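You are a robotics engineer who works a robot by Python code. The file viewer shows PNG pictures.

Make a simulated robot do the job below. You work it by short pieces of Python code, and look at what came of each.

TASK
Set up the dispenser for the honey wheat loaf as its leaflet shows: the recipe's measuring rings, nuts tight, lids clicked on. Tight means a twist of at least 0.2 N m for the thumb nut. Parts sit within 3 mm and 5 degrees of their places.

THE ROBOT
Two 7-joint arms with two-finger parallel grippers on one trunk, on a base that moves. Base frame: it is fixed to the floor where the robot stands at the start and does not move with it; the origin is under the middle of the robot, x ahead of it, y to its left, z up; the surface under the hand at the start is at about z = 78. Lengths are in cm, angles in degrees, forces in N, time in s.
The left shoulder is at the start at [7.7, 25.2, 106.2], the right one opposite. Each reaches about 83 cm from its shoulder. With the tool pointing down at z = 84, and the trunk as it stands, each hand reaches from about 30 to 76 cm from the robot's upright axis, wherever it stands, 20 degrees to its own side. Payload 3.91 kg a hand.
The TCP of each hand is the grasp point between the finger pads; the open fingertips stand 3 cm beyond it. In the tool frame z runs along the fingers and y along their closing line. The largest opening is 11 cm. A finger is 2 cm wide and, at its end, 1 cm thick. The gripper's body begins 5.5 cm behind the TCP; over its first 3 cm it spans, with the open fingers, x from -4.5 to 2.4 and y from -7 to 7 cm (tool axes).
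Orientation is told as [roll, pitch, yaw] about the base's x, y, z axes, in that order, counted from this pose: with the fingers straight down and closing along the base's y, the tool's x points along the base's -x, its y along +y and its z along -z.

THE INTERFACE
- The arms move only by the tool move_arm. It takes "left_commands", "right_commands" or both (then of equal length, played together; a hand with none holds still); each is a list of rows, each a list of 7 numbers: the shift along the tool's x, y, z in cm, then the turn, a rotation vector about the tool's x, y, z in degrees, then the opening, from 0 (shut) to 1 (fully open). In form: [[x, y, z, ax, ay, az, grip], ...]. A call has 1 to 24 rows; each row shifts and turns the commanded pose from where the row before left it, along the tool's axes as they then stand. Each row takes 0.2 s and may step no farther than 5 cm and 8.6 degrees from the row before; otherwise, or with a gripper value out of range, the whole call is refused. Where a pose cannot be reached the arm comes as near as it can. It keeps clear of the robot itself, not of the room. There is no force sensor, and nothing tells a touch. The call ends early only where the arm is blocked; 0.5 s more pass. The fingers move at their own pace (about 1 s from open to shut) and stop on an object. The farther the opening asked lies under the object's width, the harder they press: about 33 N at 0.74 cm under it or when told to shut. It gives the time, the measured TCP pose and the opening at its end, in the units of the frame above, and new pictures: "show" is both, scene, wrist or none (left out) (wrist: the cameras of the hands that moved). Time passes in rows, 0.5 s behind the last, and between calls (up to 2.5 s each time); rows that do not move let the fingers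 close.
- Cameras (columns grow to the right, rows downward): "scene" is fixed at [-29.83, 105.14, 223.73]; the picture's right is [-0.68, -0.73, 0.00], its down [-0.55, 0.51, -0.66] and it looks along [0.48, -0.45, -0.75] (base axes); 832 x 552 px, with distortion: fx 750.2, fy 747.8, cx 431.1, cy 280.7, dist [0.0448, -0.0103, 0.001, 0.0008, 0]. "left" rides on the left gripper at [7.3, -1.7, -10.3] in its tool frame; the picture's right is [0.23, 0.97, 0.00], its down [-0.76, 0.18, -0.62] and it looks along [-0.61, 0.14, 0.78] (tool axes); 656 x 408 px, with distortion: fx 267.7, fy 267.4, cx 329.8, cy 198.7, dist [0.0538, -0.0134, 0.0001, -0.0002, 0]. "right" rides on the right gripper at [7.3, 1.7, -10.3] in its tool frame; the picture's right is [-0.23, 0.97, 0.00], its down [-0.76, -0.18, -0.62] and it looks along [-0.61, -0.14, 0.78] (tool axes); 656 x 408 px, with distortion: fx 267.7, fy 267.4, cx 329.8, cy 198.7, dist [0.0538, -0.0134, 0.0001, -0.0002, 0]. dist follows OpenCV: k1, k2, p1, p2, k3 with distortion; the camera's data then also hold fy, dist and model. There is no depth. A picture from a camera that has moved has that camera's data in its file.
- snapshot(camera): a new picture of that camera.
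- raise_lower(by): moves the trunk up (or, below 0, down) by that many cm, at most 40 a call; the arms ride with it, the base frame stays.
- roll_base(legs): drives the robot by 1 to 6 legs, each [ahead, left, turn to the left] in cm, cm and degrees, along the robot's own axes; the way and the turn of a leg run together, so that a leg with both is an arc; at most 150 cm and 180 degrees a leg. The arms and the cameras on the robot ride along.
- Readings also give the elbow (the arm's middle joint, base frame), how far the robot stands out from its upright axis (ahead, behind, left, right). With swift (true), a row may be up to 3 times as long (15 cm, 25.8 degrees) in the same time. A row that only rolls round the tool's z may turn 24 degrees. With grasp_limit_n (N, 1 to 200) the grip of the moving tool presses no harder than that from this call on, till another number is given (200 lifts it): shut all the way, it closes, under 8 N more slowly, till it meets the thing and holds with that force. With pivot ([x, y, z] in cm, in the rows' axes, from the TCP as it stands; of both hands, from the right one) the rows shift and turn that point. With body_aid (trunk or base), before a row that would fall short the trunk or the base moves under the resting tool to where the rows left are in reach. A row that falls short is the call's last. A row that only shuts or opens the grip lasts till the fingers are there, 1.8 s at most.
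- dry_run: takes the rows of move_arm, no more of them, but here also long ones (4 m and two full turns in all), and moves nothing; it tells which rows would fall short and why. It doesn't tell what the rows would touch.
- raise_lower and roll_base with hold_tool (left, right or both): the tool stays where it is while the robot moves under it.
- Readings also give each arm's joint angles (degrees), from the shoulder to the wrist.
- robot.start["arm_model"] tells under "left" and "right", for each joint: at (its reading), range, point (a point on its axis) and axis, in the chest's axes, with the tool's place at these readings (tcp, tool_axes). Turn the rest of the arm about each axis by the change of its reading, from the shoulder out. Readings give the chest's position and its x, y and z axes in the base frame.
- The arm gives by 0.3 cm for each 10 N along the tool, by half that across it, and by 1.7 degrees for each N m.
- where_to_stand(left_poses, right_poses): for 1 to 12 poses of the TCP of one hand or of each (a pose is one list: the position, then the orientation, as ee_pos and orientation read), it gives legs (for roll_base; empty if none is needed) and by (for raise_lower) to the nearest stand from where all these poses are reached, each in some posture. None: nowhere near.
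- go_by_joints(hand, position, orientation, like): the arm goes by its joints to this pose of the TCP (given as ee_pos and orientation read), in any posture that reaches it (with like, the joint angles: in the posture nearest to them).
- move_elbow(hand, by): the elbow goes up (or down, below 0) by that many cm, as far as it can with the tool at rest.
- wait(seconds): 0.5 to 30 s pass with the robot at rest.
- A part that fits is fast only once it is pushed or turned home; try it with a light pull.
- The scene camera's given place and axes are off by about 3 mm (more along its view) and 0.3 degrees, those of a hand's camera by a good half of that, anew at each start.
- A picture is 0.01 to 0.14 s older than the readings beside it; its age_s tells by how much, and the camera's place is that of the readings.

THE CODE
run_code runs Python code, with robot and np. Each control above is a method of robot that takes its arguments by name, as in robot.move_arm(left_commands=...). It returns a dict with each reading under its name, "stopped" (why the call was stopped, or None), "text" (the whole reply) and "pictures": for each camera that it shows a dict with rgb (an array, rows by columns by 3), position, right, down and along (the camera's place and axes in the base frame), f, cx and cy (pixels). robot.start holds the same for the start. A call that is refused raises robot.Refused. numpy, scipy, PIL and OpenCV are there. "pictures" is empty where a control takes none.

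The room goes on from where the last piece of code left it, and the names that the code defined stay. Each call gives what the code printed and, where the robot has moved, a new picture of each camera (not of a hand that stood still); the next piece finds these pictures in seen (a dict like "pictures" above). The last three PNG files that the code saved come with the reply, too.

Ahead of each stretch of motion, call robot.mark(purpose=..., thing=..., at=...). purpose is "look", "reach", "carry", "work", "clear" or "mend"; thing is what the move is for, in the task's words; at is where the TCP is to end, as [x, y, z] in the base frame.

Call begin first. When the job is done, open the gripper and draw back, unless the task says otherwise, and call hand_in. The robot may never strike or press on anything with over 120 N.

Request:
begin()

```text
The code runs in /workdir/runs/start0.
clock: 0.0
left_ee_pos: [36.85, 33.76, 104.8]
left_orientation: [0.1, 0.1, 0.2]
left_width: 11.0
left_joint angles: [18.7, 115.9, 36.4, 124.9, 122.5, -91.6, 46.8]
left_elbow: [14.01, 54.34, 121.56]
right_ee_pos: [49.73, 2.48, 107.2]
right_orientation: [-0.1, 0.0, 0.0]
right_width: 11.01
right_joint angles: [137.4, 4.1, -75.0, 75.8, -78.6, 108.9, -104.4]
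right_elbow: [39.71, -24.75, 115.75]
trunk travel left (down, up): [-32.5, 18.9]
robot x, y, heading: [0.03, -0.17, 0.1]
stands out: [54.3, 31.1, 62.3, 31.7]
chest position: [6.11, -0.03, 107.34]
chest axes: [[0.8457, 0.0, -0.5337], [0.0, 1.0, 0.0], [0.5337, 0.0, 0.8457]]
at 0 s; pictures: scene, right, left
```

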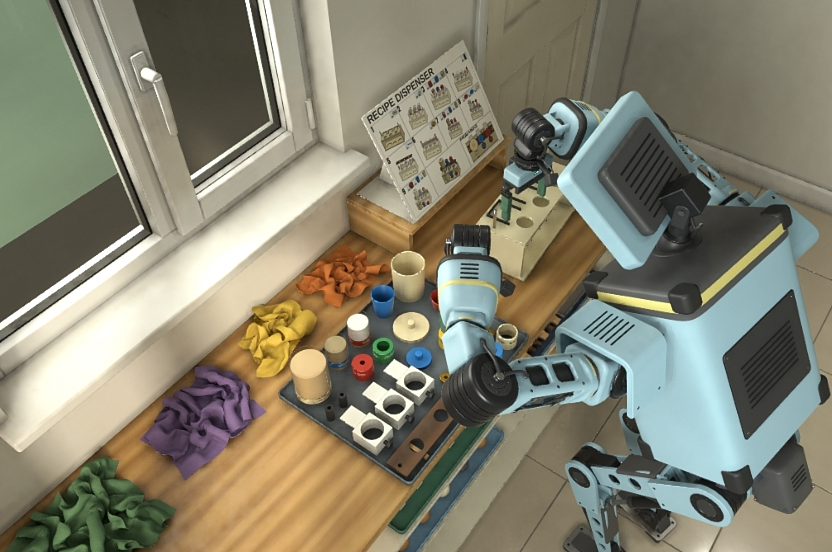

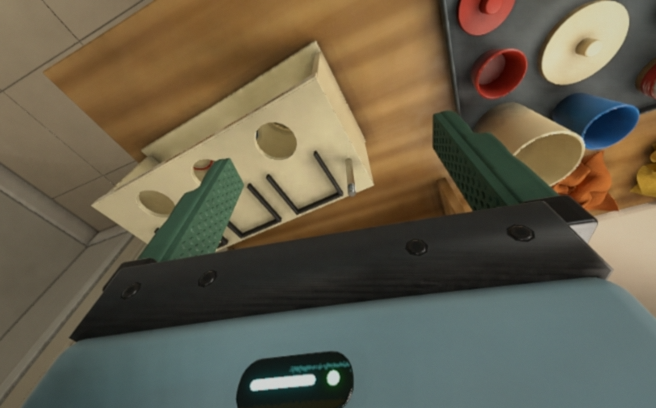

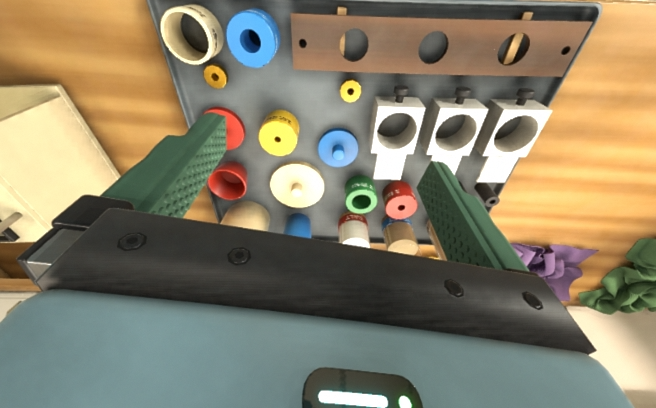

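```python
from PIL import Image
import cv2, os, json
print(robot.start.keys())
print({k:v for k,v in robot.start.items() if k not in ('pictures','text')})
S=robot.start['pictures']
for k,v in S.items():
    print(k,{a:b for a,b in v.items() if a!='rgb'})
def crop(rgb,box,sc,name):
    im=Image.fromarray(rgb).crop(box)
    im=im.resize((int(im.width*sc),int(im.height*sc)),Image.LANCZOS); im.save(name)
crop(S['scene']['rgb'],(350,30,520,230),6,'a.png')
crop(S['scene']['rgb'],(270,230,540,490),4,'b.png')
crop(S['left']['rgb'],(130,0,610,270),3,'c.png')
print(os.listdir('.'))
```

```text
dict_keys(['stopped', 'text', 'clock', 'left_ee_pos', 'left_orientation', 'left_width', 'left_joint angles', 'left_elbow', 'right_ee_pos', 'right_orientation', 'right_width', 'right_joint angles', 'right_elbow', 'trunk travel left (down, up)', 'robot x, y, heading', 'stands out', 'chest position', 'chest axes', 'pictures', 'arm_model'])
{'stopped': None, 'clock': 0.0, 'left_ee_pos': [36.85, 33.76, 104.8], 'left_orientation': [0.1, 0.1, 0.2], 'left_width': 11.0, 'left_joint angles': [18.7, 115.9, 36.4, 124.9, 122.5, -91.6, 46.8], 'left_elbow': [14.01, 54.34, 121.56], 'right_ee_pos': [49.73, 2.48, 107.2], 'right_orientation': [-0.1, 0.0, 0.0], 'right_width': 11.01, 'right_joint angles': [137.4, 4.1, -75.0, 75.8, -78.6, 108.9, -104.4], 'right_elbow': [39.71, -24.75, 115.75], 'trunk travel left (down, up)': [-32.5, 18.9], 'robot x, y, heading': [0.03, -0.17, 0.1], 'stands out': [54.3, 31.1, 62.3, 31.7], 'chest position': [6.11, -0.03, 107.34], 'chest axes': [[0.8457, 0.0, -0.5337], [0.0, 1.0, 0.0], [0.5337, 0.0, 0.8457]], 'arm_model': {'left': {'at': [18.72, 115.92, 36.41, 124.89, 122.52, -91.61, 46.76], 'range': [[-66.0, 170.0], [-23.0, 147.0], [-147.0, 147.0], [2.0, 144.0], [-164.0, 164.0], [-115.0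, 115.0], [-172.0, 172.0]], 'point': [[2.0, 18.2, 0.0], [2.0, 25.2, 0.0], [0.6, 34.18, 4.13], [-0.9, 54.35, 16.07], [5.33, 48.97, 22.23], [17.13, 33.78, 30.38], [20.06, 33.78, 25.73]], 'axis': [[0.0, -1.0, 0.0], [0.9471, 0.0, 0.321], [0.1403, -0.8994, -0.414], [0.7945, 0.3518, -0.495], [-0.5649, 0.7272, -0.3899], [-0.615, -0.6861, -0.3886], [-0.534, -0.0002, 0.8455]], 'slides': [False, False, False, False, False, False, False], 'tcp': [27.27, 33.79, 14.31], 'tool_axes': [[-0.8455, -0.0015, -0.534], [-0.0014, 1.0, -0.0006], [0.534, 0.0002, -0.8455]]}, 'right': {'at': [137.41, 4.15, -75.03, 75.85, -78.62, 108.85, -104.42], 'range': [[-66.0, 170.0], [-23.0, 147.0], [-147.0, 147.0], [2.0, 144.0], [-164.0, 164.0], [-115.0, 115.0], [-172.0, 172.0]], 'point': [[2.0, -18.2, 0.0], [2.0, -25.2, 0.0], [8.74, -25.92, 7.33], [24.04, -24.72, 25.11], [26.37, -16.62, 31.01], [26.92, 2.52, 39.34], [29.86, 2.52, 34.69]], 'axis': [[0.0, -1.0, 0.0], [0.7362, 0.0, -0.6768], [0.675, -0.0723, 0.7342], [-0.7238, -0.2576, 0.6401], [0.0265, 0.9166, 0.3989], [-0.8187, 0.2489, -0.5175], [0.5343, -0.0001, -0.8453]], 'slides': [False, False, False, False, False, False, False], 'tcp': [37.07, 2.52, 23.28], 'tool_axes': [[-0.8453, -0.0001, -0.5343], [-0.0001, 1.0, -0.0001], [0.5343, -0.0001, -0.8453]]}}}
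scene {'position': array([-29.83, 105.14, 223.73]), 'right': array([-0.6807, -0.7325,  0.    ]), 'down': array([-0.5495,  0.5106, -0.6613]), 'along': array([ 0.4844, -0.4501, -0.7501]), 'f': 750.2, 'cx': 431.1, 'cy': 280.7, 'fy': 747.8, 'dist': array([ 0.0448, -0.0103,  0.001 ,  0.0008,  0.    ]), 'model': 'radial', 'age_s': 0.11}
right {'position': array([ 42.43,   4.08, 117.5 ]), 'right': array([ 2.283e-01,  9.736e-01, -8.000e-04]), 'down': array([ 0.7607, -0.1779,  0.6243]), 'along': array([ 0.6077, -0.1432, -0.7812]), 'f': 267.7, 'cx': 329.8, 'cy': 198.7, 'fy': 267.4, 'dist': array([ 0.0538, -0.0134,  0.0001, -0.0002,  0.    ]), 'model': 'radial', 'age_s': 0.101}
left {'position': array([ 29.45,  31.99, 115.08]), 'right': array([-2.278e-01,  9.737e-01, -1.000e-04]), 'down': array([0.7625, 0.1785, 0.622 ]), 'along': array([ 0.6057,  0.1417, -0.783 ]), 'f': 267.7, 'cx': 329.8, 'cy': 198.7, 'fy': 267.4, 'dist': array([ 0.0538, -0.0134,  0.0001, -0.0002,  0.    ]), 'model': 'radial', 'age_s': 0.111}
['now.json', '.link', '.new', 'a.png', '.mark', 'c.png', '.shown', 'printed.txt', 'pics', 'b.png']
at 0 s; pictures: a.png, b.png, c.png
```

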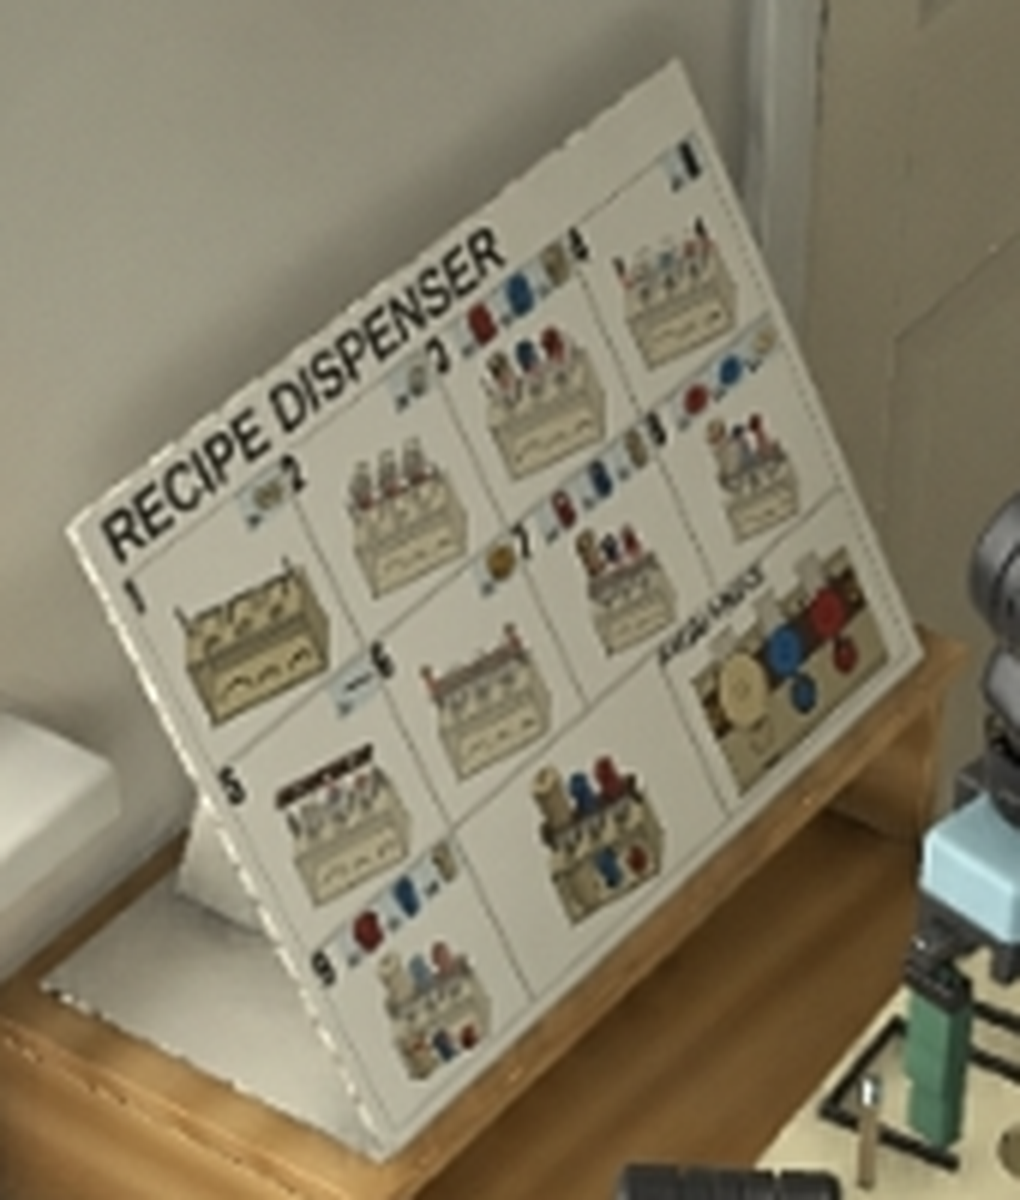

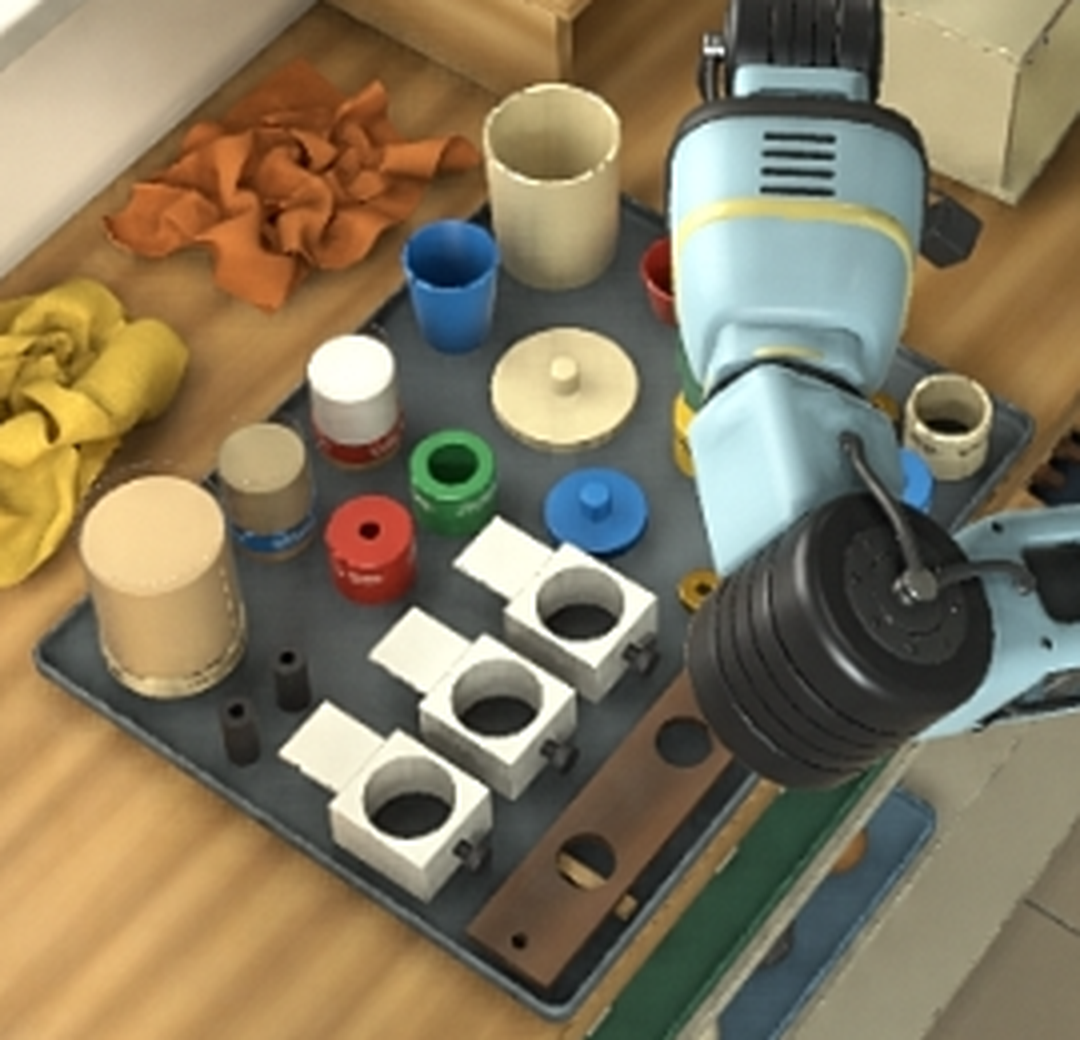

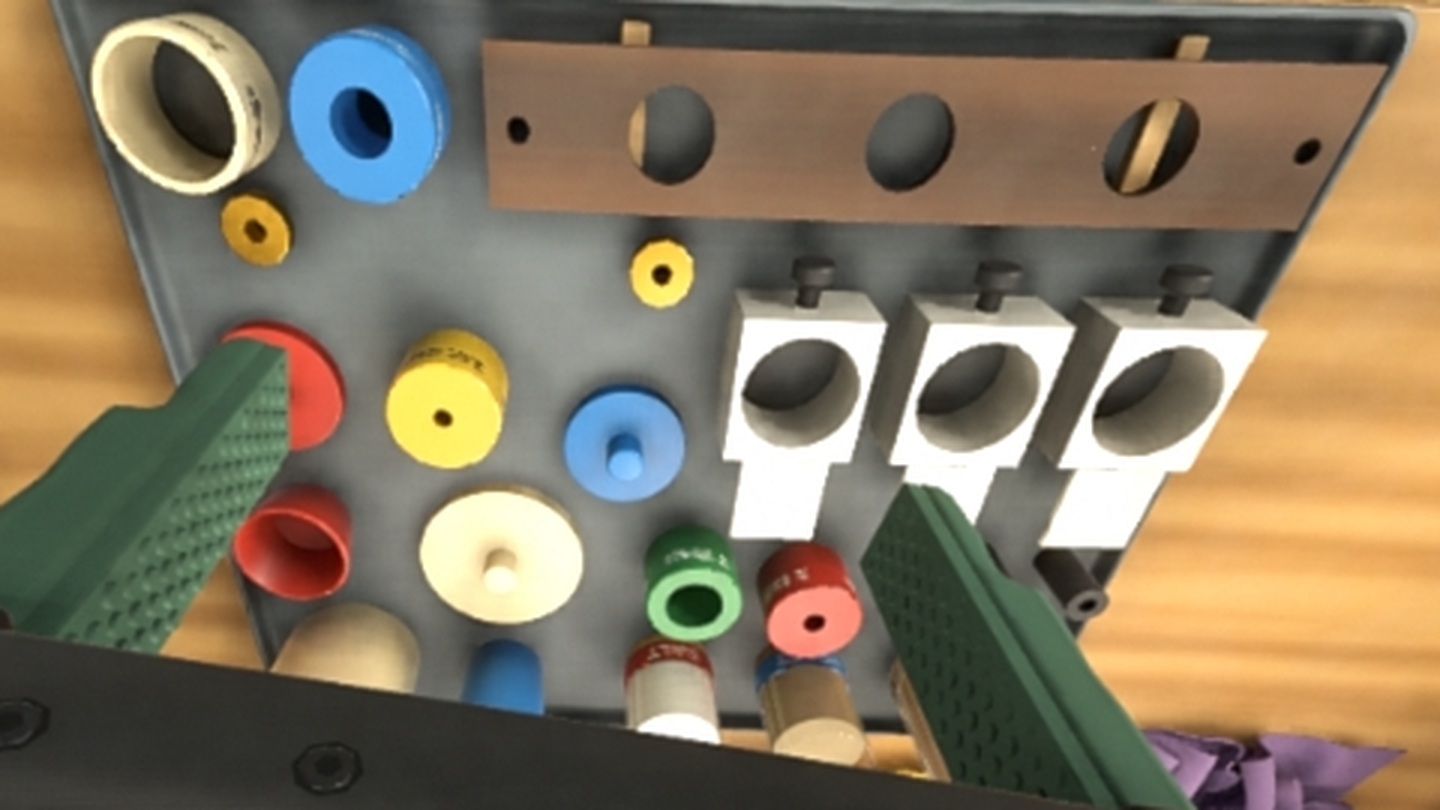

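```python
from scipy.spatial.transform import Rotation as Ro, Slerp
from scipy.optimize import least_squares
np.set_printoptions(precision=2,suppress=True,linewidth=150)
R0=np.diag([-1.,1,-1])
def ori2R(o): return Ro.from_euler('xyz',o,degrees=True).as_matrix()@R0
def R2ori(R): return Ro.from_matrix(R@R0.T).as_euler('xyz',degrees=True)
def Kd(c): return np.array([[c['f'],0,c['cx']],[0,c.get('fy',c['f']),c['cy']],[0,0,1.]]),np.array(c['dist'],float)
def camR(c):
    M=np.array([c['right'],c['down'],c['along']],float)
    u,s,vt=np.linalg.svd(M); return u@vt
def ray(c,uv):
    K,d=Kd(c); p=cv2.undistortPointsIter(np.array(uv,float).reshape(-1,1,2),K,d,None,None,(3,50,1e-9)).reshape(-1,2)
    v=np.c_[p,np.ones(len(p))]@camR(c); v/=np.linalg.norm(v,axis=1)[:,None]
    return v if np.ndim(uv)>1 else v[0]
def onz(c,uv,z):
    v=ray(c,uv); p=np.array(c['position'],float)
    t=(z-p[2])/v[...,2]; return p+v*np.asarray(t)[...,None]
def proj(c,P):
    K,d=Kd(c); P=np.array(P,float); Q=(P.reshape(-1,3)-c['position'])@camR(c).T
    x=Q[:,0]/Q[:,2]; y=Q[:,1]/Q[:,2]; r2=x*x+y*y; k=1+d[0]*r2+d[1]*r2*r2+d[4]*r2**3
    xd=x*k+2*d[2]*x*y+d[3]*(r2+2*x*x); yd=y*k+d[2]*(r2+2*y*y)+2*d[3]*x*y
    o=np.c_[K[0,0]*xd+K[0,2],K[1,1]*yd+K[1,2]]
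    return o if P.ndim>1 else o[0]
def tri(*obs):
    A=np.zeros((3,3)); b=np.zeros(3)
    for c,uv in obs:
        v=ray(c,uv); M=np.eye(3)-np.outer(v,v); A+=M; b+=M@c['position']
    P=np.linalg.solve(A,b)
    return P,np.array([np.linalg.norm(proj(c,P)-uv) for c,uv in obs])
sc=S['scene']
for z in (78,84,87,90):
    print(z,onz(sc,[(413,223),(503,139),(357,193)],z).tolist())
print('shelf foot',onz(sc,[(411,252),(349,224)],78))
print('stand foot',onz(sc,[(522,281)],78))
print('tray',onz(sc,[(279,394),(409,484),(528,337)],79))
crop(S['right']['rgb'],(60,0,420,270),4,'a.png')
crop(S['scene']['rgb'],(450,130,630,300),6,'b.png')
crop(S['right']['rgb'],(420,0,656,240),4,'c.png')
print(os.listdir('pics'))
```

```text
78 [[83.41226026274735, 6.777297880879999, 78.0], [92.18269626898044, -38.67886943780415, 78.0], [103.6453498111734, 10.309969337533175, 78.0]]
84 [[78.74984647302331, 10.827090049374618, 84.0], [87.15918582079624, -32.75755456353788, 84.0], [98.1498986421139, 14.214314249183502, 84.0]]
87 [[76.41863957816129, 12.85198613362192, 87.0], [84.64743059670414, -29.796897126404744, 87.0], [95.40217305758415, 16.16648670500865, 87.0]]
90 [[74.08743268329926, 14.876882217869237, 90.0], [82.13567537261204, -26.836239689271608, 90.0], [92.6544474730544, 18.118659160833815, 90.0]]
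shelf foot [[75.49 14.63 78.  ]
 [95.2  20.05 78.  ]]
stand foot [[48.2   0.53 78.  ]]
tray [[61.96 66.85 79.  ]
 [25.57 59.92 79.  ]
 [34.47 13.53 79.  ]]
['001_scene.png', '001_right.png', '000_scene.png', '000_left.json', '001_right.json', '000_left.png', '000_scene.json', '000_right.png', '001_left.png', '001_left.json', '001_scene.json', '000_right.json']
at 0 s; pictures: a.png, b.png, c.png
```

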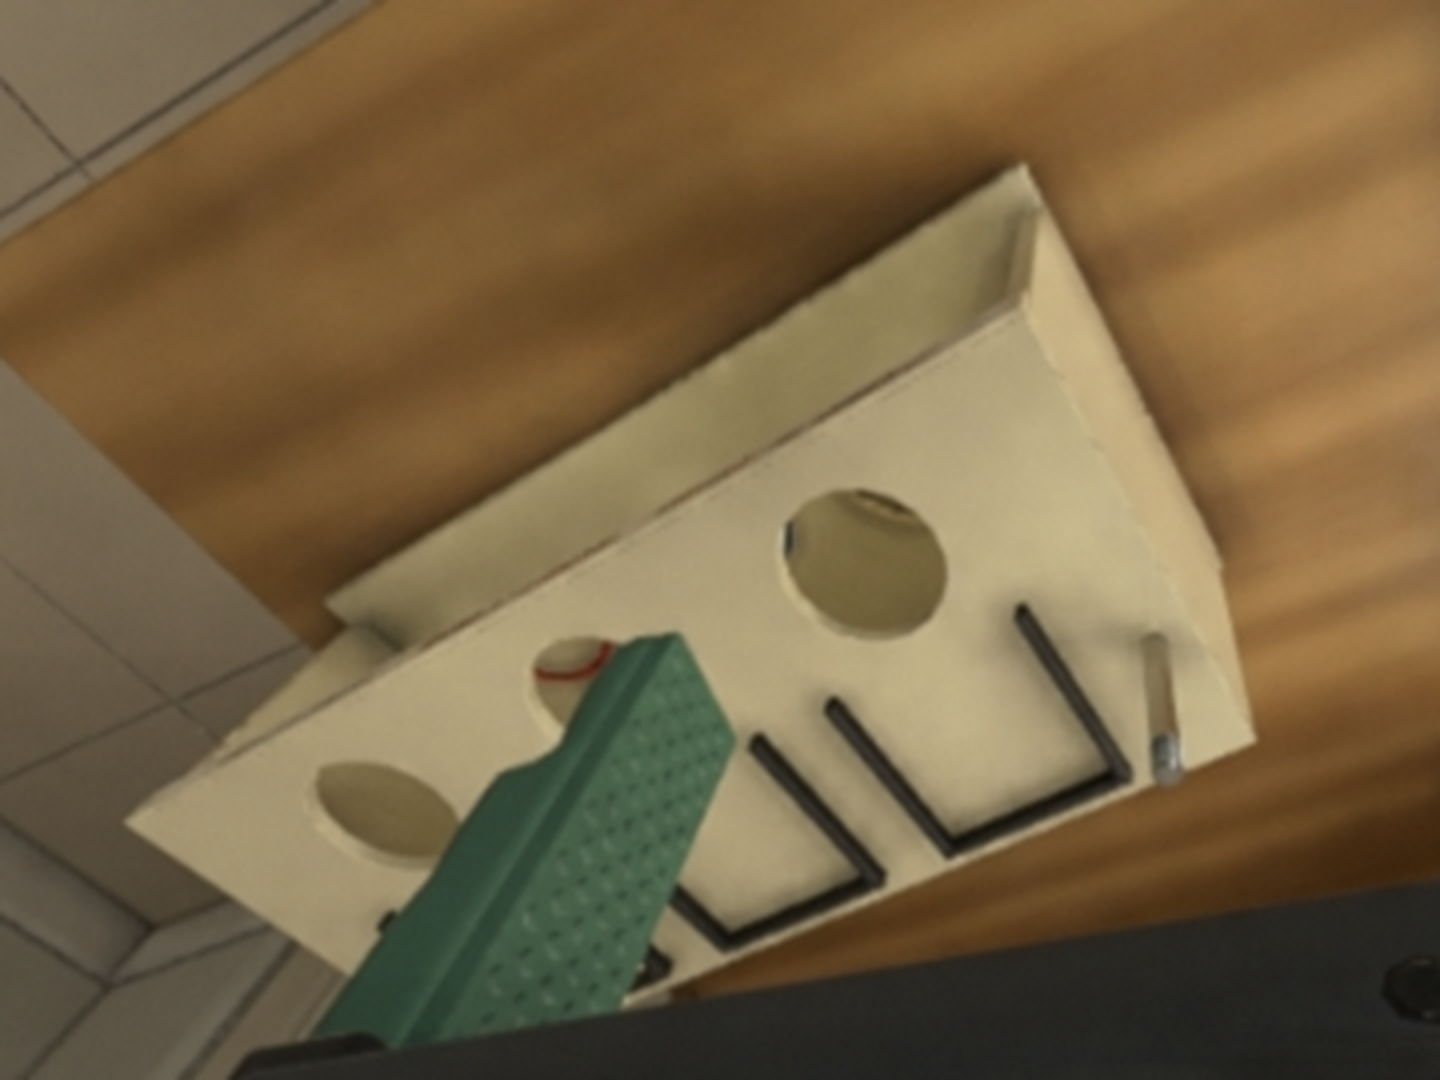

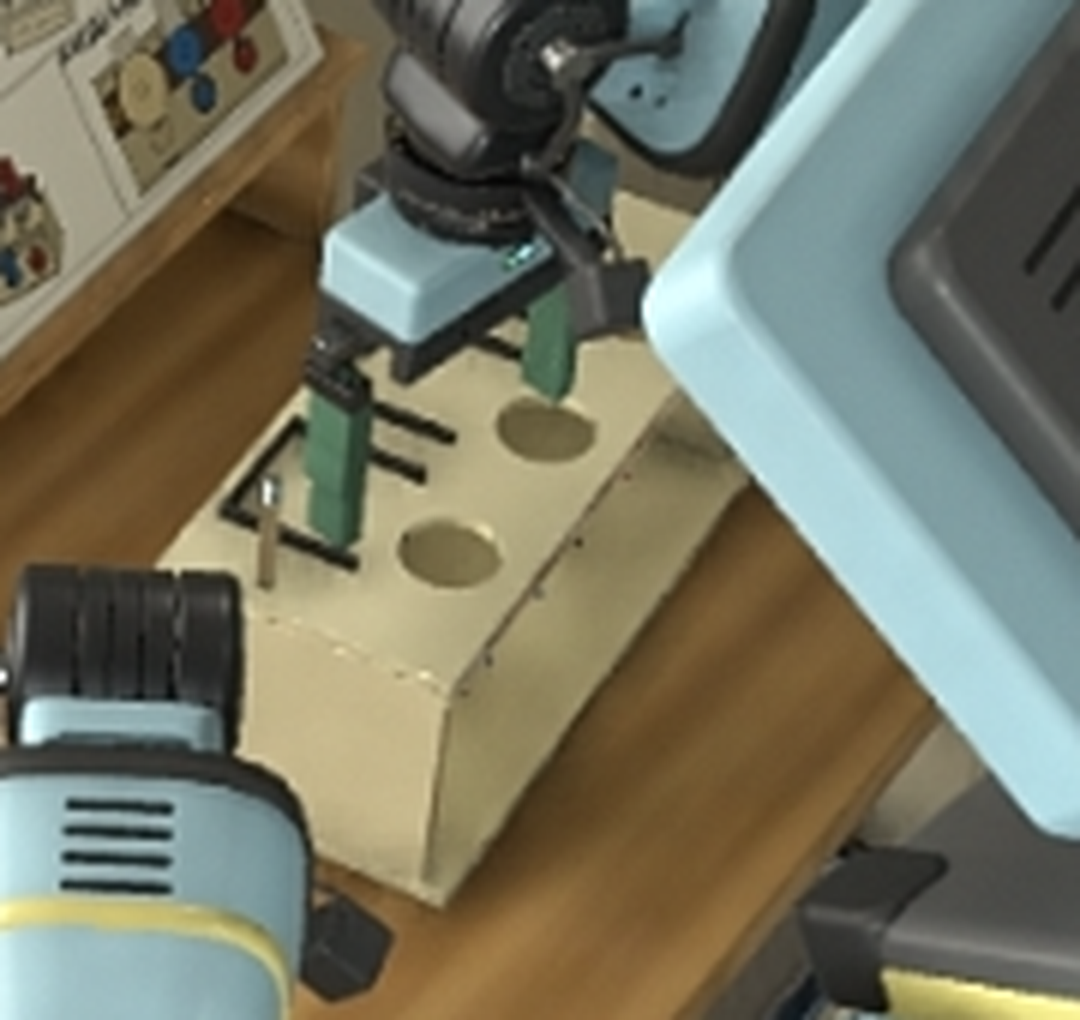

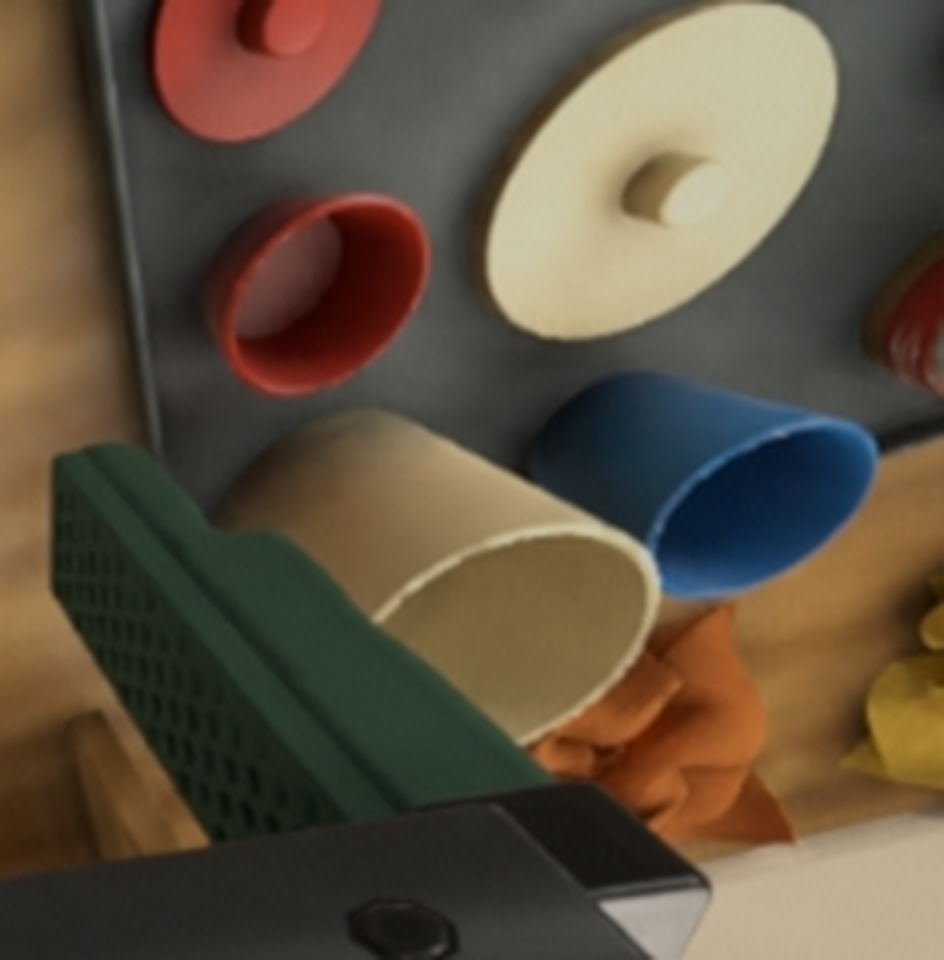

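```python
BL=onz(sc,(413,223),87); BR=onz(sc,(503,139),87)
e=(BL-BR); e/=np.linalg.norm(e); fw=np.array([e[1],-e[0],0])
def onplane(c,uv,p0,n):
    v=ray(c,uv); p=np.array(c['position']); return p+v*np.asarray(((p0-p)@n)/(v@n))[...,None]
TL=onplane(sc,(361,118),BL,e); TR=onplane(sc,(463,40),BR,e)
print(BL,BR,TL,TR,np.degrees(np.arctan2(fw[1],fw[0])),np.linalg.norm(TL-BL),np.linalg.norm(TR-BR),np.linalg.norm(BL-BR))
ST=dict(robot.start)
CM={}
for h in ('left','right'):
    c=S[h]; R=ori2R(ST[h+'_orientation']); 
    CM[h]=(np.array([7.3,-1.7 if h=='left' else 1.7,-10.3]),camR(c)@R)
    print(h,R.T@(c['position']-np.array(ST[h+'_ee_pos'])),CM[h][1])
def vcam(h,p,R):
    c={k:v for k,v in S[h].items() if k!='rgb'}; t,M=CM[h]; W=M@R.T
    c.update(position=np.array(p)+R@t,right=W[0],down=W[1],along=W[2]); return c
CMD={h:[np.array(ST[h+'_ee_pos'],float),ori2R(ST[h+'_orientation']),1.0] for h in ('left','right')}
def rows_from(start,poses):
    p,R,g=start; rows=[]
    for (q,Q,gg) in poses:
        rows.append([*(R.T@(q-p)),*Ro.from_matrix(R.T@Q).as_rotvec(degrees=True),float(np.clip(gg,0,1))]); p,R=q,Q
    return [[float(x) for x in r] for r in rows]
def seg(a,b,v=4.5,w=8.0,n=None):
    p,R,g=a; q,Q,gg=b; q=np.array(q,float)
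    rv=Ro.from_matrix(R.T@Q).as_rotvec()
    if n is None: n=int(max(1,np.ceil(np.linalg.norm(q-p)/v-1e-6),np.ceil(np.degrees(np.linalg.norm(rv))/w-1e-6)))
    return [(p+(q-p)*i/n,R@Ro.from_rotvec(rv*i/n).as_matrix(),gg) for i in range(1,n+1)]
for pos,o in [((72,-11,113),(0,-48,19)),((72,-11,112),(0,-52,19)),((70,-11,114),(0,-50,20))]:
    R=ori2R((0,0,0)); R=Ro.from_euler('z',o[2],degrees=True).as_matrix()@Ro.from_euler('y',o[1],degrees=True).as_matrix()@R0
    c=vcam('right',pos,R); print(pos,o,c['position'],proj(c,np.array([BL,BR,TR,TL])).round().tolist())
    print(robot.dry_run(right_commands=rows_from(CMD['right'],seg(CMD['right'],(np.array(pos,float),R,1.0))))['text'])
```

```text
[76.42 12.85 87.  ] [ 84.65 -29.8   87.  ] [ 91.28  15.72 113.66] [ 99.57 -26.92 113.55] 10.920609059102784 30.656200124571267 30.5875900786207 43.4354721967453
left [  7.42  -1.73 -10.27] [[ 0.22  0.97  0.  ]
 [-0.76  0.18 -0.62]
 [-0.61  0.14  0.78]]
right [  7.3    1.58 -10.3 ] [[-0.23  0.97 -0.  ]
 [-0.76 -0.18 -0.62]
 [-0.61 -0.14  0.78]]
(72, -11, 113) (0, -48, 19) [ 59.59 -13.47 114.47] [[546.0, -155.0], [31.0, -65.0], [181.0, 237.0], [499.0, 183.0]]
every row is in reach
(72, -11, 112) (0, -52, 19) [ 59.52 -13.5  112.59] [[560.0, -181.0], [4.0, -79.0], [181.0, 234.0], [497.0, 177.0]]
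every row is in reach
(70, -11, 114) (0, -50, 20) [ 57.59 -13.71 115.03] [[523.0, -148.0], [29.0, -69.0], [179.0, 225.0], [480.0, 172.0]]
every row is in reach
at 0 s; pictures: scene
```

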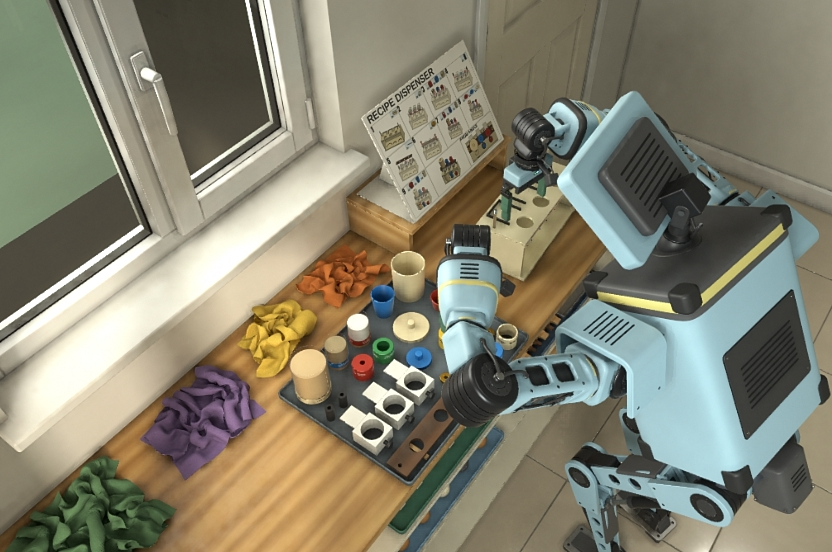

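```python
def Rz(a): return Ro.from_euler('z',a,degrees=True).as_matrix()
def Ry(a): return Ro.from_euler('y',a,degrees=True).as_matrix()
def Rx(a): return Ro.from_euler('x',a,degrees=True).as_matrix()
def RT(yaw,pitch=0,roll=0): return Rz(yaw)@Ry(pitch)@Rx(roll)@R0
LOG=[]
def upd(r):
    global ST
    ST=dict(ST); ST.update({k:v for k,v in r.items()}); LOG.append(r)
def meas(h): return np.array(ST[h+'_ee_pos'],float),ori2R(ST[h+'_orientation'])
def rep(h):
    p,R=meas(h); q,Q,g=CMD[h]
    print(h,'pos',p,'ori',ST[h+'_orientation'],'w',ST[h+'_width'],'| meas-cmd',p-q,Ro.from_matrix(R@Q.T).as_rotvec(degrees=True),'| J',ST[h+'_joint angles'],'stopped',ST['stopped'],'t',ST['clock'])
def play(left=None,right=None,show=None,quiet=False,**kw):
    P={h:list(x) for h,x in (('left',left),('right',right)) if x}
    n=max(len(x) for x in P.values())
    for h in P: P[h]+= [P[h][-1]]*(n-len(P[h]))
    k=int(np.ceil(n/24)); sz=int(np.ceil(n/k))
    for i in range(0,n,sz):
        a={h+'_commands':rows_from(CMD[h],P[h][i:i+sz]) for h in P}
        if show and i+sz>=n: a['show']=show
        r=robot.move_arm(**a,**kw); upd(r)
        for h in P: CMD[h]=list(P[h][min(i+sz,n)-1])
        if r['stopped']:
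            print('STOPPED',r['text']); break
    if not quiet:
        for h in P: rep(h)
    return r
R=RT(19,-28); pos=np.array([70.5,-11,106.5])
c=vcam('right',pos,R); print(c['position'],proj(c,np.array([BL,BR,TR,TL])).round().tolist())
robot.mark(purpose='look',thing='leaflet',at=pos.tolist())
r=play(right=seg(CMD['right'],(pos,R,1.0)),show='both')
print(r['text'])
L1=r['pictures']['right']
def rect(c,O,ex,ey,w,h,ppc,interp=cv2.INTER_CUBIC):
    u,v=np.meshgrid((np.arange(int(w*ppc))+.5)/ppc,(np.arange(int(h*ppc))+.5)/ppc)
    P=np.array(O)+u.reshape(-1,1)*ex+v.reshape(-1,1)*ey
    m=proj(c,P).reshape(u.shape+(2,)).astype(np.float32)
    return cv2.remap(c['rgb'],m[...,0],m[...,1],interp)
ex=(BR-BL)/np.linalg.norm(BR-BL); ey=(BL-TL)/np.linalg.norm(BL-TL)
Image.fromarray(rect(L1,TL-ex-ey,ex,ey,46,33,32)).save('a.png')
```

```text
[ 59.28 -13.07 112.17] [[522.0, 42.0], [126.0, 94.0], [177.0, 352.0], [536.0, 311.0]]
right pos [ 70.53 -11.22 106.54] ori [0.4, -27.7, 18.9] w 11.01 | meas-cmd [ 0.03 -0.22  0.04] [0.24 0.4  0.09] | J [136.5, 17.9, -83.2, 60.7, -94.9, 80.8, -155.1] stopped None t 1.7
clock: 1.7
left_ee_pos: [36.86, 33.74, 104.81]
left_orientation: [0.1, 0.1, 0.2]
left_width: 11.0
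left_joint angles: [18.9, 116.0, 36.5, 124.8, 122.7, -91.8, 46.7]
left_elbow: [14.09, 54.29, 121.27]
right_ee_pos: [70.53, -11.22, 106.54]
right_orientation: [0.4, -27.7, 18.9]
right_width: 11.01
right_joint angles: [136.5, 17.9, -83.2, 60.7, -94.9, 80.8, -155.1]
right_elbow: [39.14, -32.48, 114.11]
right joints allow a turn about the tool's z of: [330.0, -10.0]
trunk travel left (down, up): [-32.5, 18.9]
robot x, y, heading: [0.03, -0.17, 0.1]
stands out: [74.8, 31.2, 62.2, 39.9]
chest position: [6.09, -0.03, 107.12]
chest axes: [[0.8449, 0.0, -0.5349], [0.0, 1.0, 0.0001], [0.5349, -0.0001, 0.8449]]
at 2 s; pictures: scene, right, a.png
```

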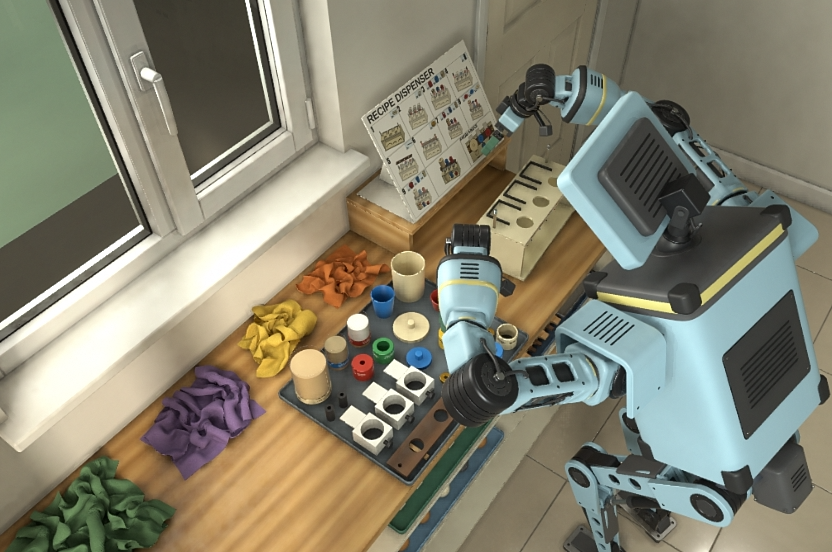

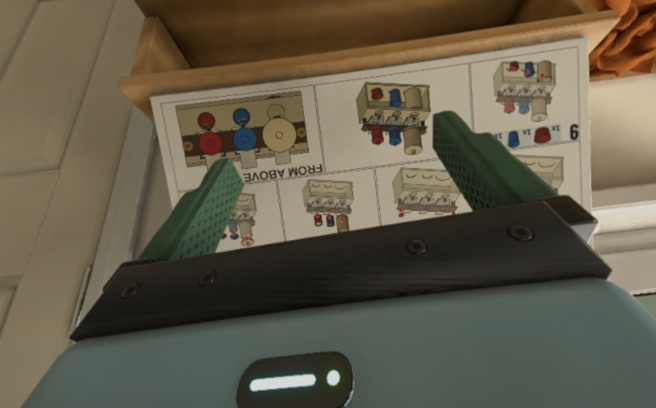

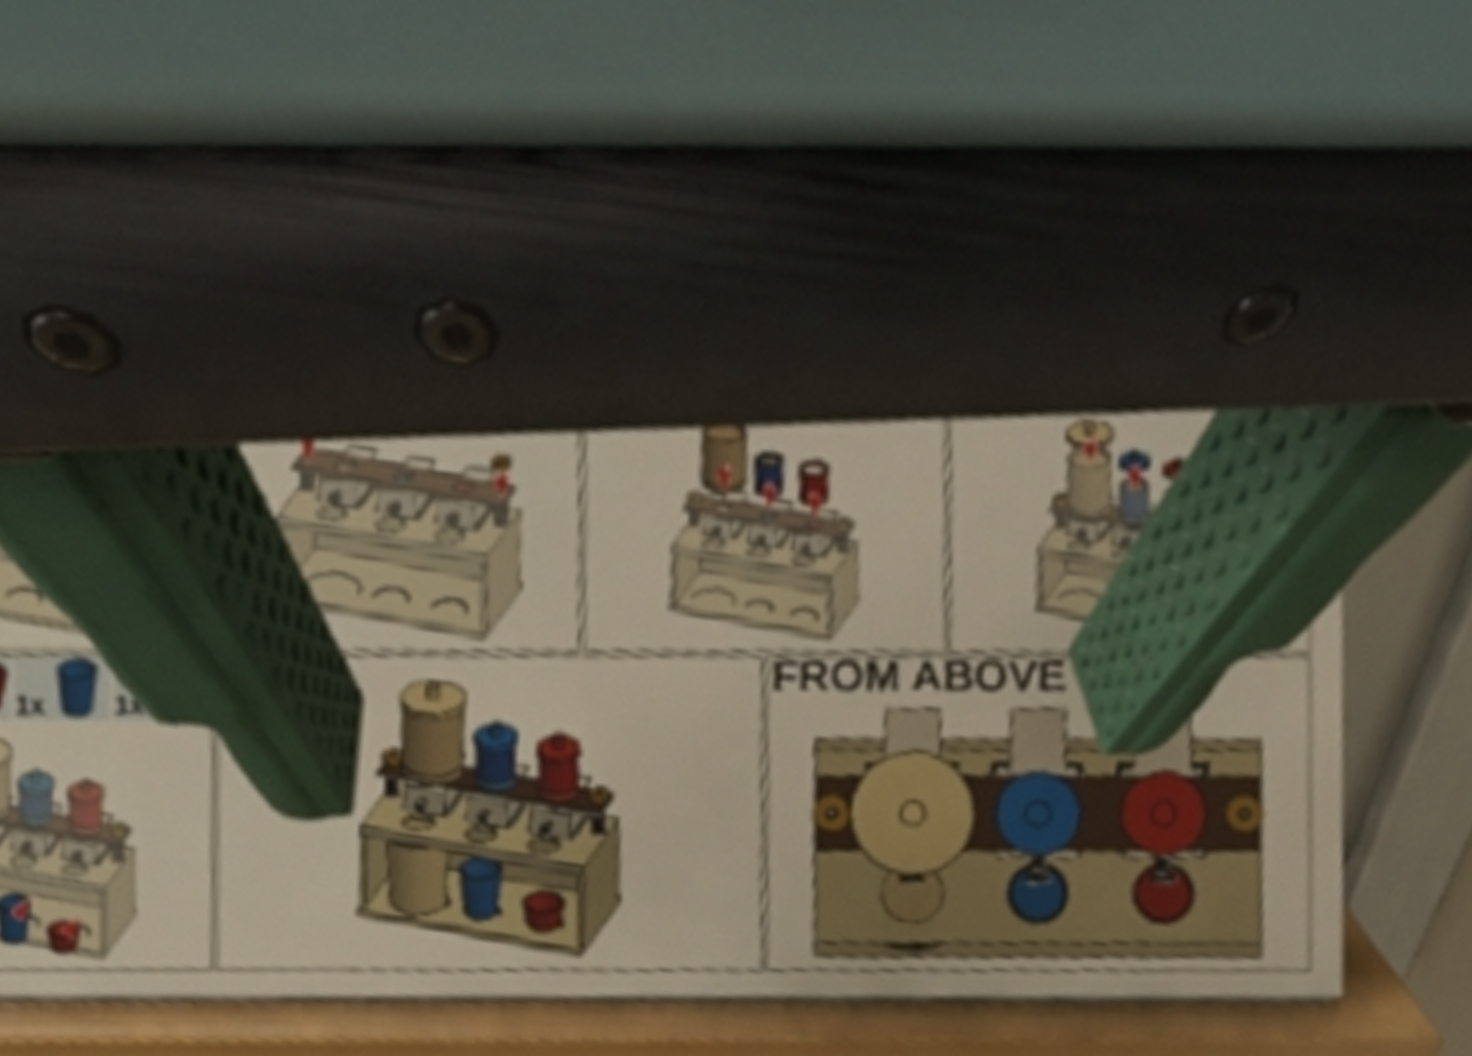

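```python
BL,e1=tri((sc,(413,223)),(L1,(587,38))); BR,e2=tri((sc,(503,139)),(L1,(151,96)))
print(BL,e1,BR,e2)
e=(BL-BR); e[2]=0; e/=np.linalg.norm(e)
TL=onplane(sc,(361,118),BL,e); TR=onplane(sc,(463,40),BR,e); print(TL,TR)
ex=(BR-BL)/np.linalg.norm(BR-BL); ey=(BL-TL)/np.linalg.norm(BL-TL)
for pos,yaw,pit in [((71,-5,117),17,-48),((71,-5,119),19,-52),((70,-5,120),19,-50)]:
    R=RT(yaw,pit); c=vcam('right',pos,R); print(c['position'],proj(c,np.array([(BL*2+TL)/3,(BR*2+TR)/3,TR,TL])).round().tolist())
    print(robot.dry_run(right_commands=rows_from(CMD['right'],seg(CMD['right'],(np.array(pos,float),R,1.0))))['text'])
```

```text
[73.49 15.36 90.7 ] [0.16 0.57] [ 80.36 -24.87  91.74] [0.91 2.85]
[ 88.33  17.9  116.34] [ 95.09 -22.35 117.36]
[ 58.51  -7.04 118.47] [[519.0, -36.0], [69.0, 58.0], [167.0, 238.0], [492.0, 173.0]]
every row is in reach
[ 58.52  -7.5  119.59] [[511.0, -75.0], [34.0, 16.0], [152.0, 213.0], [477.0, 146.0]]
every row is in reach
[ 57.55  -7.49 121.03] [[497.0, -61.0], [52.0, 21.0], [156.0, 210.0], [471.0, 147.0]]
every row is in reach
at 2 s; pictures: scene
```

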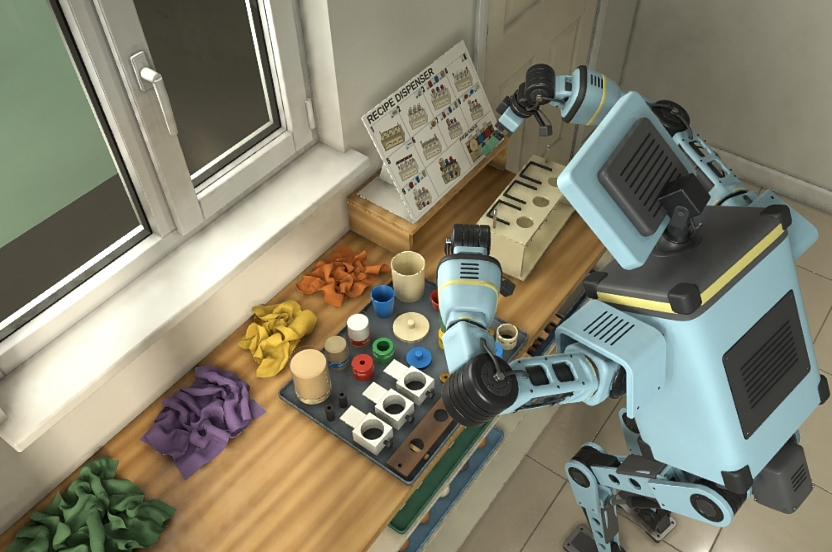

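```python
pos=np.array([71,-6,117.]); R=RT(15,-48)
c=vcam('right',pos,R); print(c['position'],proj(c,np.array([(BL*2+TL)/3,(BR*2+TR)/3,TR,TL])).round().tolist())
robot.mark(purpose='look',thing='leaflet',at=pos.tolist())
r=play(right=seg(CMD['right'],(pos,R,1.0)),show='wrist')
L2=r['pictures']['right']
def avg(h,n=6):
    ps=[robot.snapshot(camera=h)['pictures'][h] for i in range(n)]
    c=dict(ps[-1]); c['rgb']=np.mean([p['rgb'].astype(np.float32) for p in ps],0).round().astype(np.uint8); return c
L2=avg('right')
def enh(im,s=2.0,a=1.0):
    f=im.astype(np.float32); f=f+a*(f-cv2.GaussianBlur(f,(0,0),s)); f*=235/np.percentile(f,97); return np.clip(f,0,255).astype(np.uint8)
Image.fromarray(enh(rect(L2,TL-ex-ey,ex,ey,44,24,36),4)).save('a.png')
```

```text
[ 58.45  -7.6  118.47] [[540.0, -46.0], [93.0, 61.0], [185.0, 235.0], [509.0, 169.0]]
right pos [ 71.06  -6.   117.21] ori [0.0, -47.9, 14.9] w 11.01 | meas-cmd [0.06 0.   0.21] [-0.03  0.1  -0.1 ] | J [143.5, 15.0, -81.9, 65.0, -105.5, 72.2, -141.9] stopped None t 2.8
at 3 s; pictures: scene, right, a.png
```

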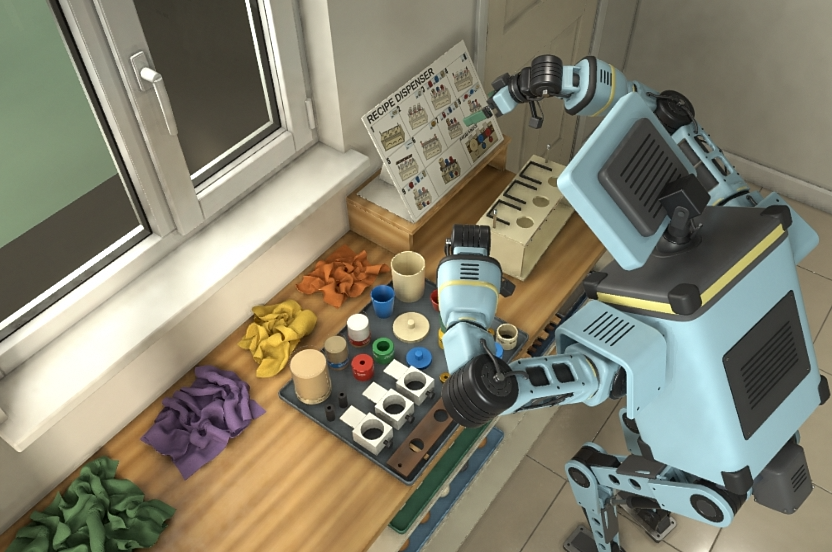

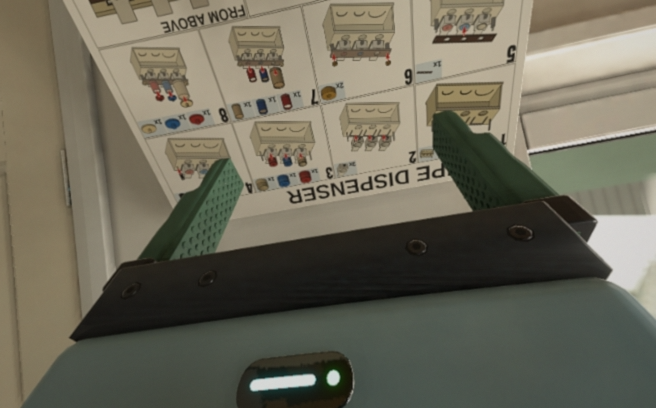

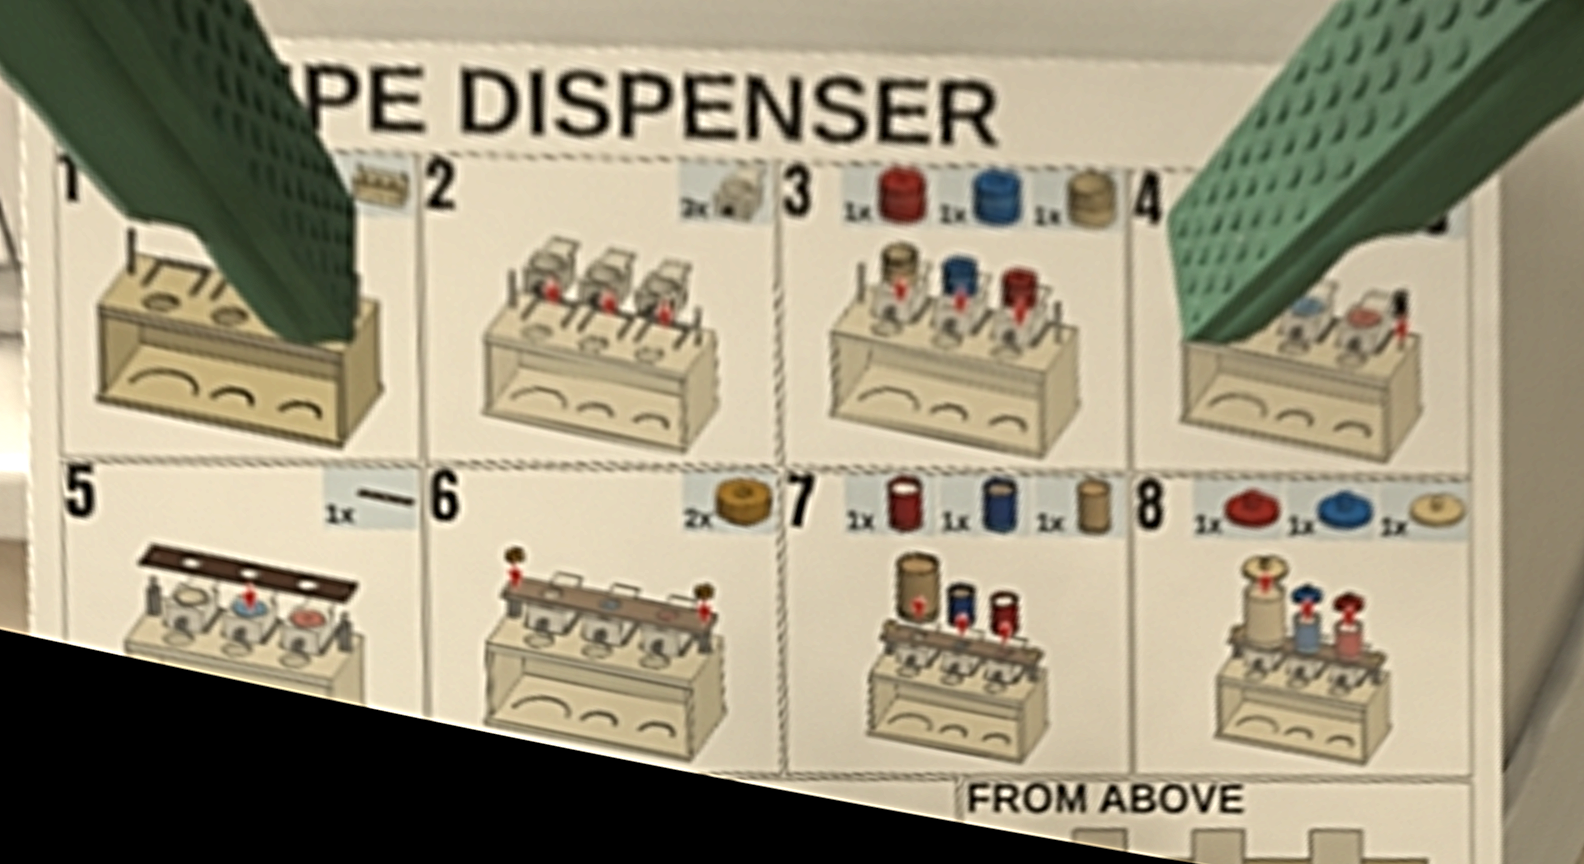

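```python
SC0=avg('scene',8); LF0=avg('left',8); RT0=S['right']
print({k:v for k,v in LF0.items() if k!='rgb'})
from PIL import ImageDraw
def view(c,box,s,name,pts=None,lines=None,grid=10,gain=None,sharp=0):
    x0,y0,x1,y1=box
    M=np.array([[s,0,-(x0-0.5)*s-0.5],[0,s,-(y0-0.5)*s-0.5]],float)
    im=cv2.warpAffine(c['rgb'],M,(int((x1-x0)*s),int((y1-y0)*s)),flags=cv2.INTER_CUBIC)
    if sharp: 
        f=im.astype(np.float32); im=np.clip(f+sharp*(f-cv2.GaussianBlur(f,(0,0),s*1.2)),0,255).astype(np.uint8)
    if gain: im=np.clip(255*(im/255.)**gain,0,255).astype(np.uint8)
    im=np.ascontiguousarray(im)
    T=lambda p:(np.asarray(p,float).reshape(-1,2)*s+M[:,2])
    for L in (lines or []):
        col=(255,0,255)
        if isinstance(L,tuple): L,col=L
        q=T(proj(c,np.array(L))); 
        if np.abs(q).max()<1e5: cv2.polylines(im,[(q*16).round().astype(np.int32)],False,col,1,cv2.LINE_AA,4)
    for p in (pts if pts is not None else []):
        q=T(proj(c,np.array(p)) if len(p)==3 else p)[0]; cv2.drawMarker(im,(int(round(q[0])),int(round(q[1]))),(0,255,255),cv2.MARKER_CROSS,9,1)
    if grid:
        for x in range(int(np.ceil(x0/grid))*grid,int(x1),grid):
            X=int(round(T((x,0))[0,0])); cv2.line(im,(X,0),(X,8),(255,255,0),1); cv2.putText(im,str(x),(X-12,20),0,0.4,(255,255,0),1,cv2.LINE_AA)
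        for y in range(int(np.ceil(y0/grid))*grid,int(y1),grid):
            Y=int(round(T((0,y))[0,1])); cv2.line(im,(0,Y),(8,Y),(255,255,0),1); cv2.putText(im,str(y),(10,Y+4),0,0.4,(255,255,0),1,cv2.LINE_AA)
    if name: Image.fromarray(im).save(name)
    return im
view(SC0,(460,135,590,290),8,'a.png')
view(SC0,(280,240,450,420),7,'b.png')
view(SC0,(380,290,720,552),4,'c.png',grid=20,gain=0.7)
```

```text
{'position': array([ 29.45,  32.  , 115.07]), 'right': array([-0.23,  0.97,  0.  ]), 'down': array([0.76, 0.18, 0.62]), 'along': array([ 0.61,  0.14, -0.78]), 'f': 267.7, 'cx': 329.8, 'cy': 198.7, 'fy': 267.4, 'dist': array([ 0.05, -0.01,  0.  , -0.  ,  0.  ]), 'model': 'radial', 'age_s': 0.113}
at 3 s; pictures: a.png, b.png, c.png
```

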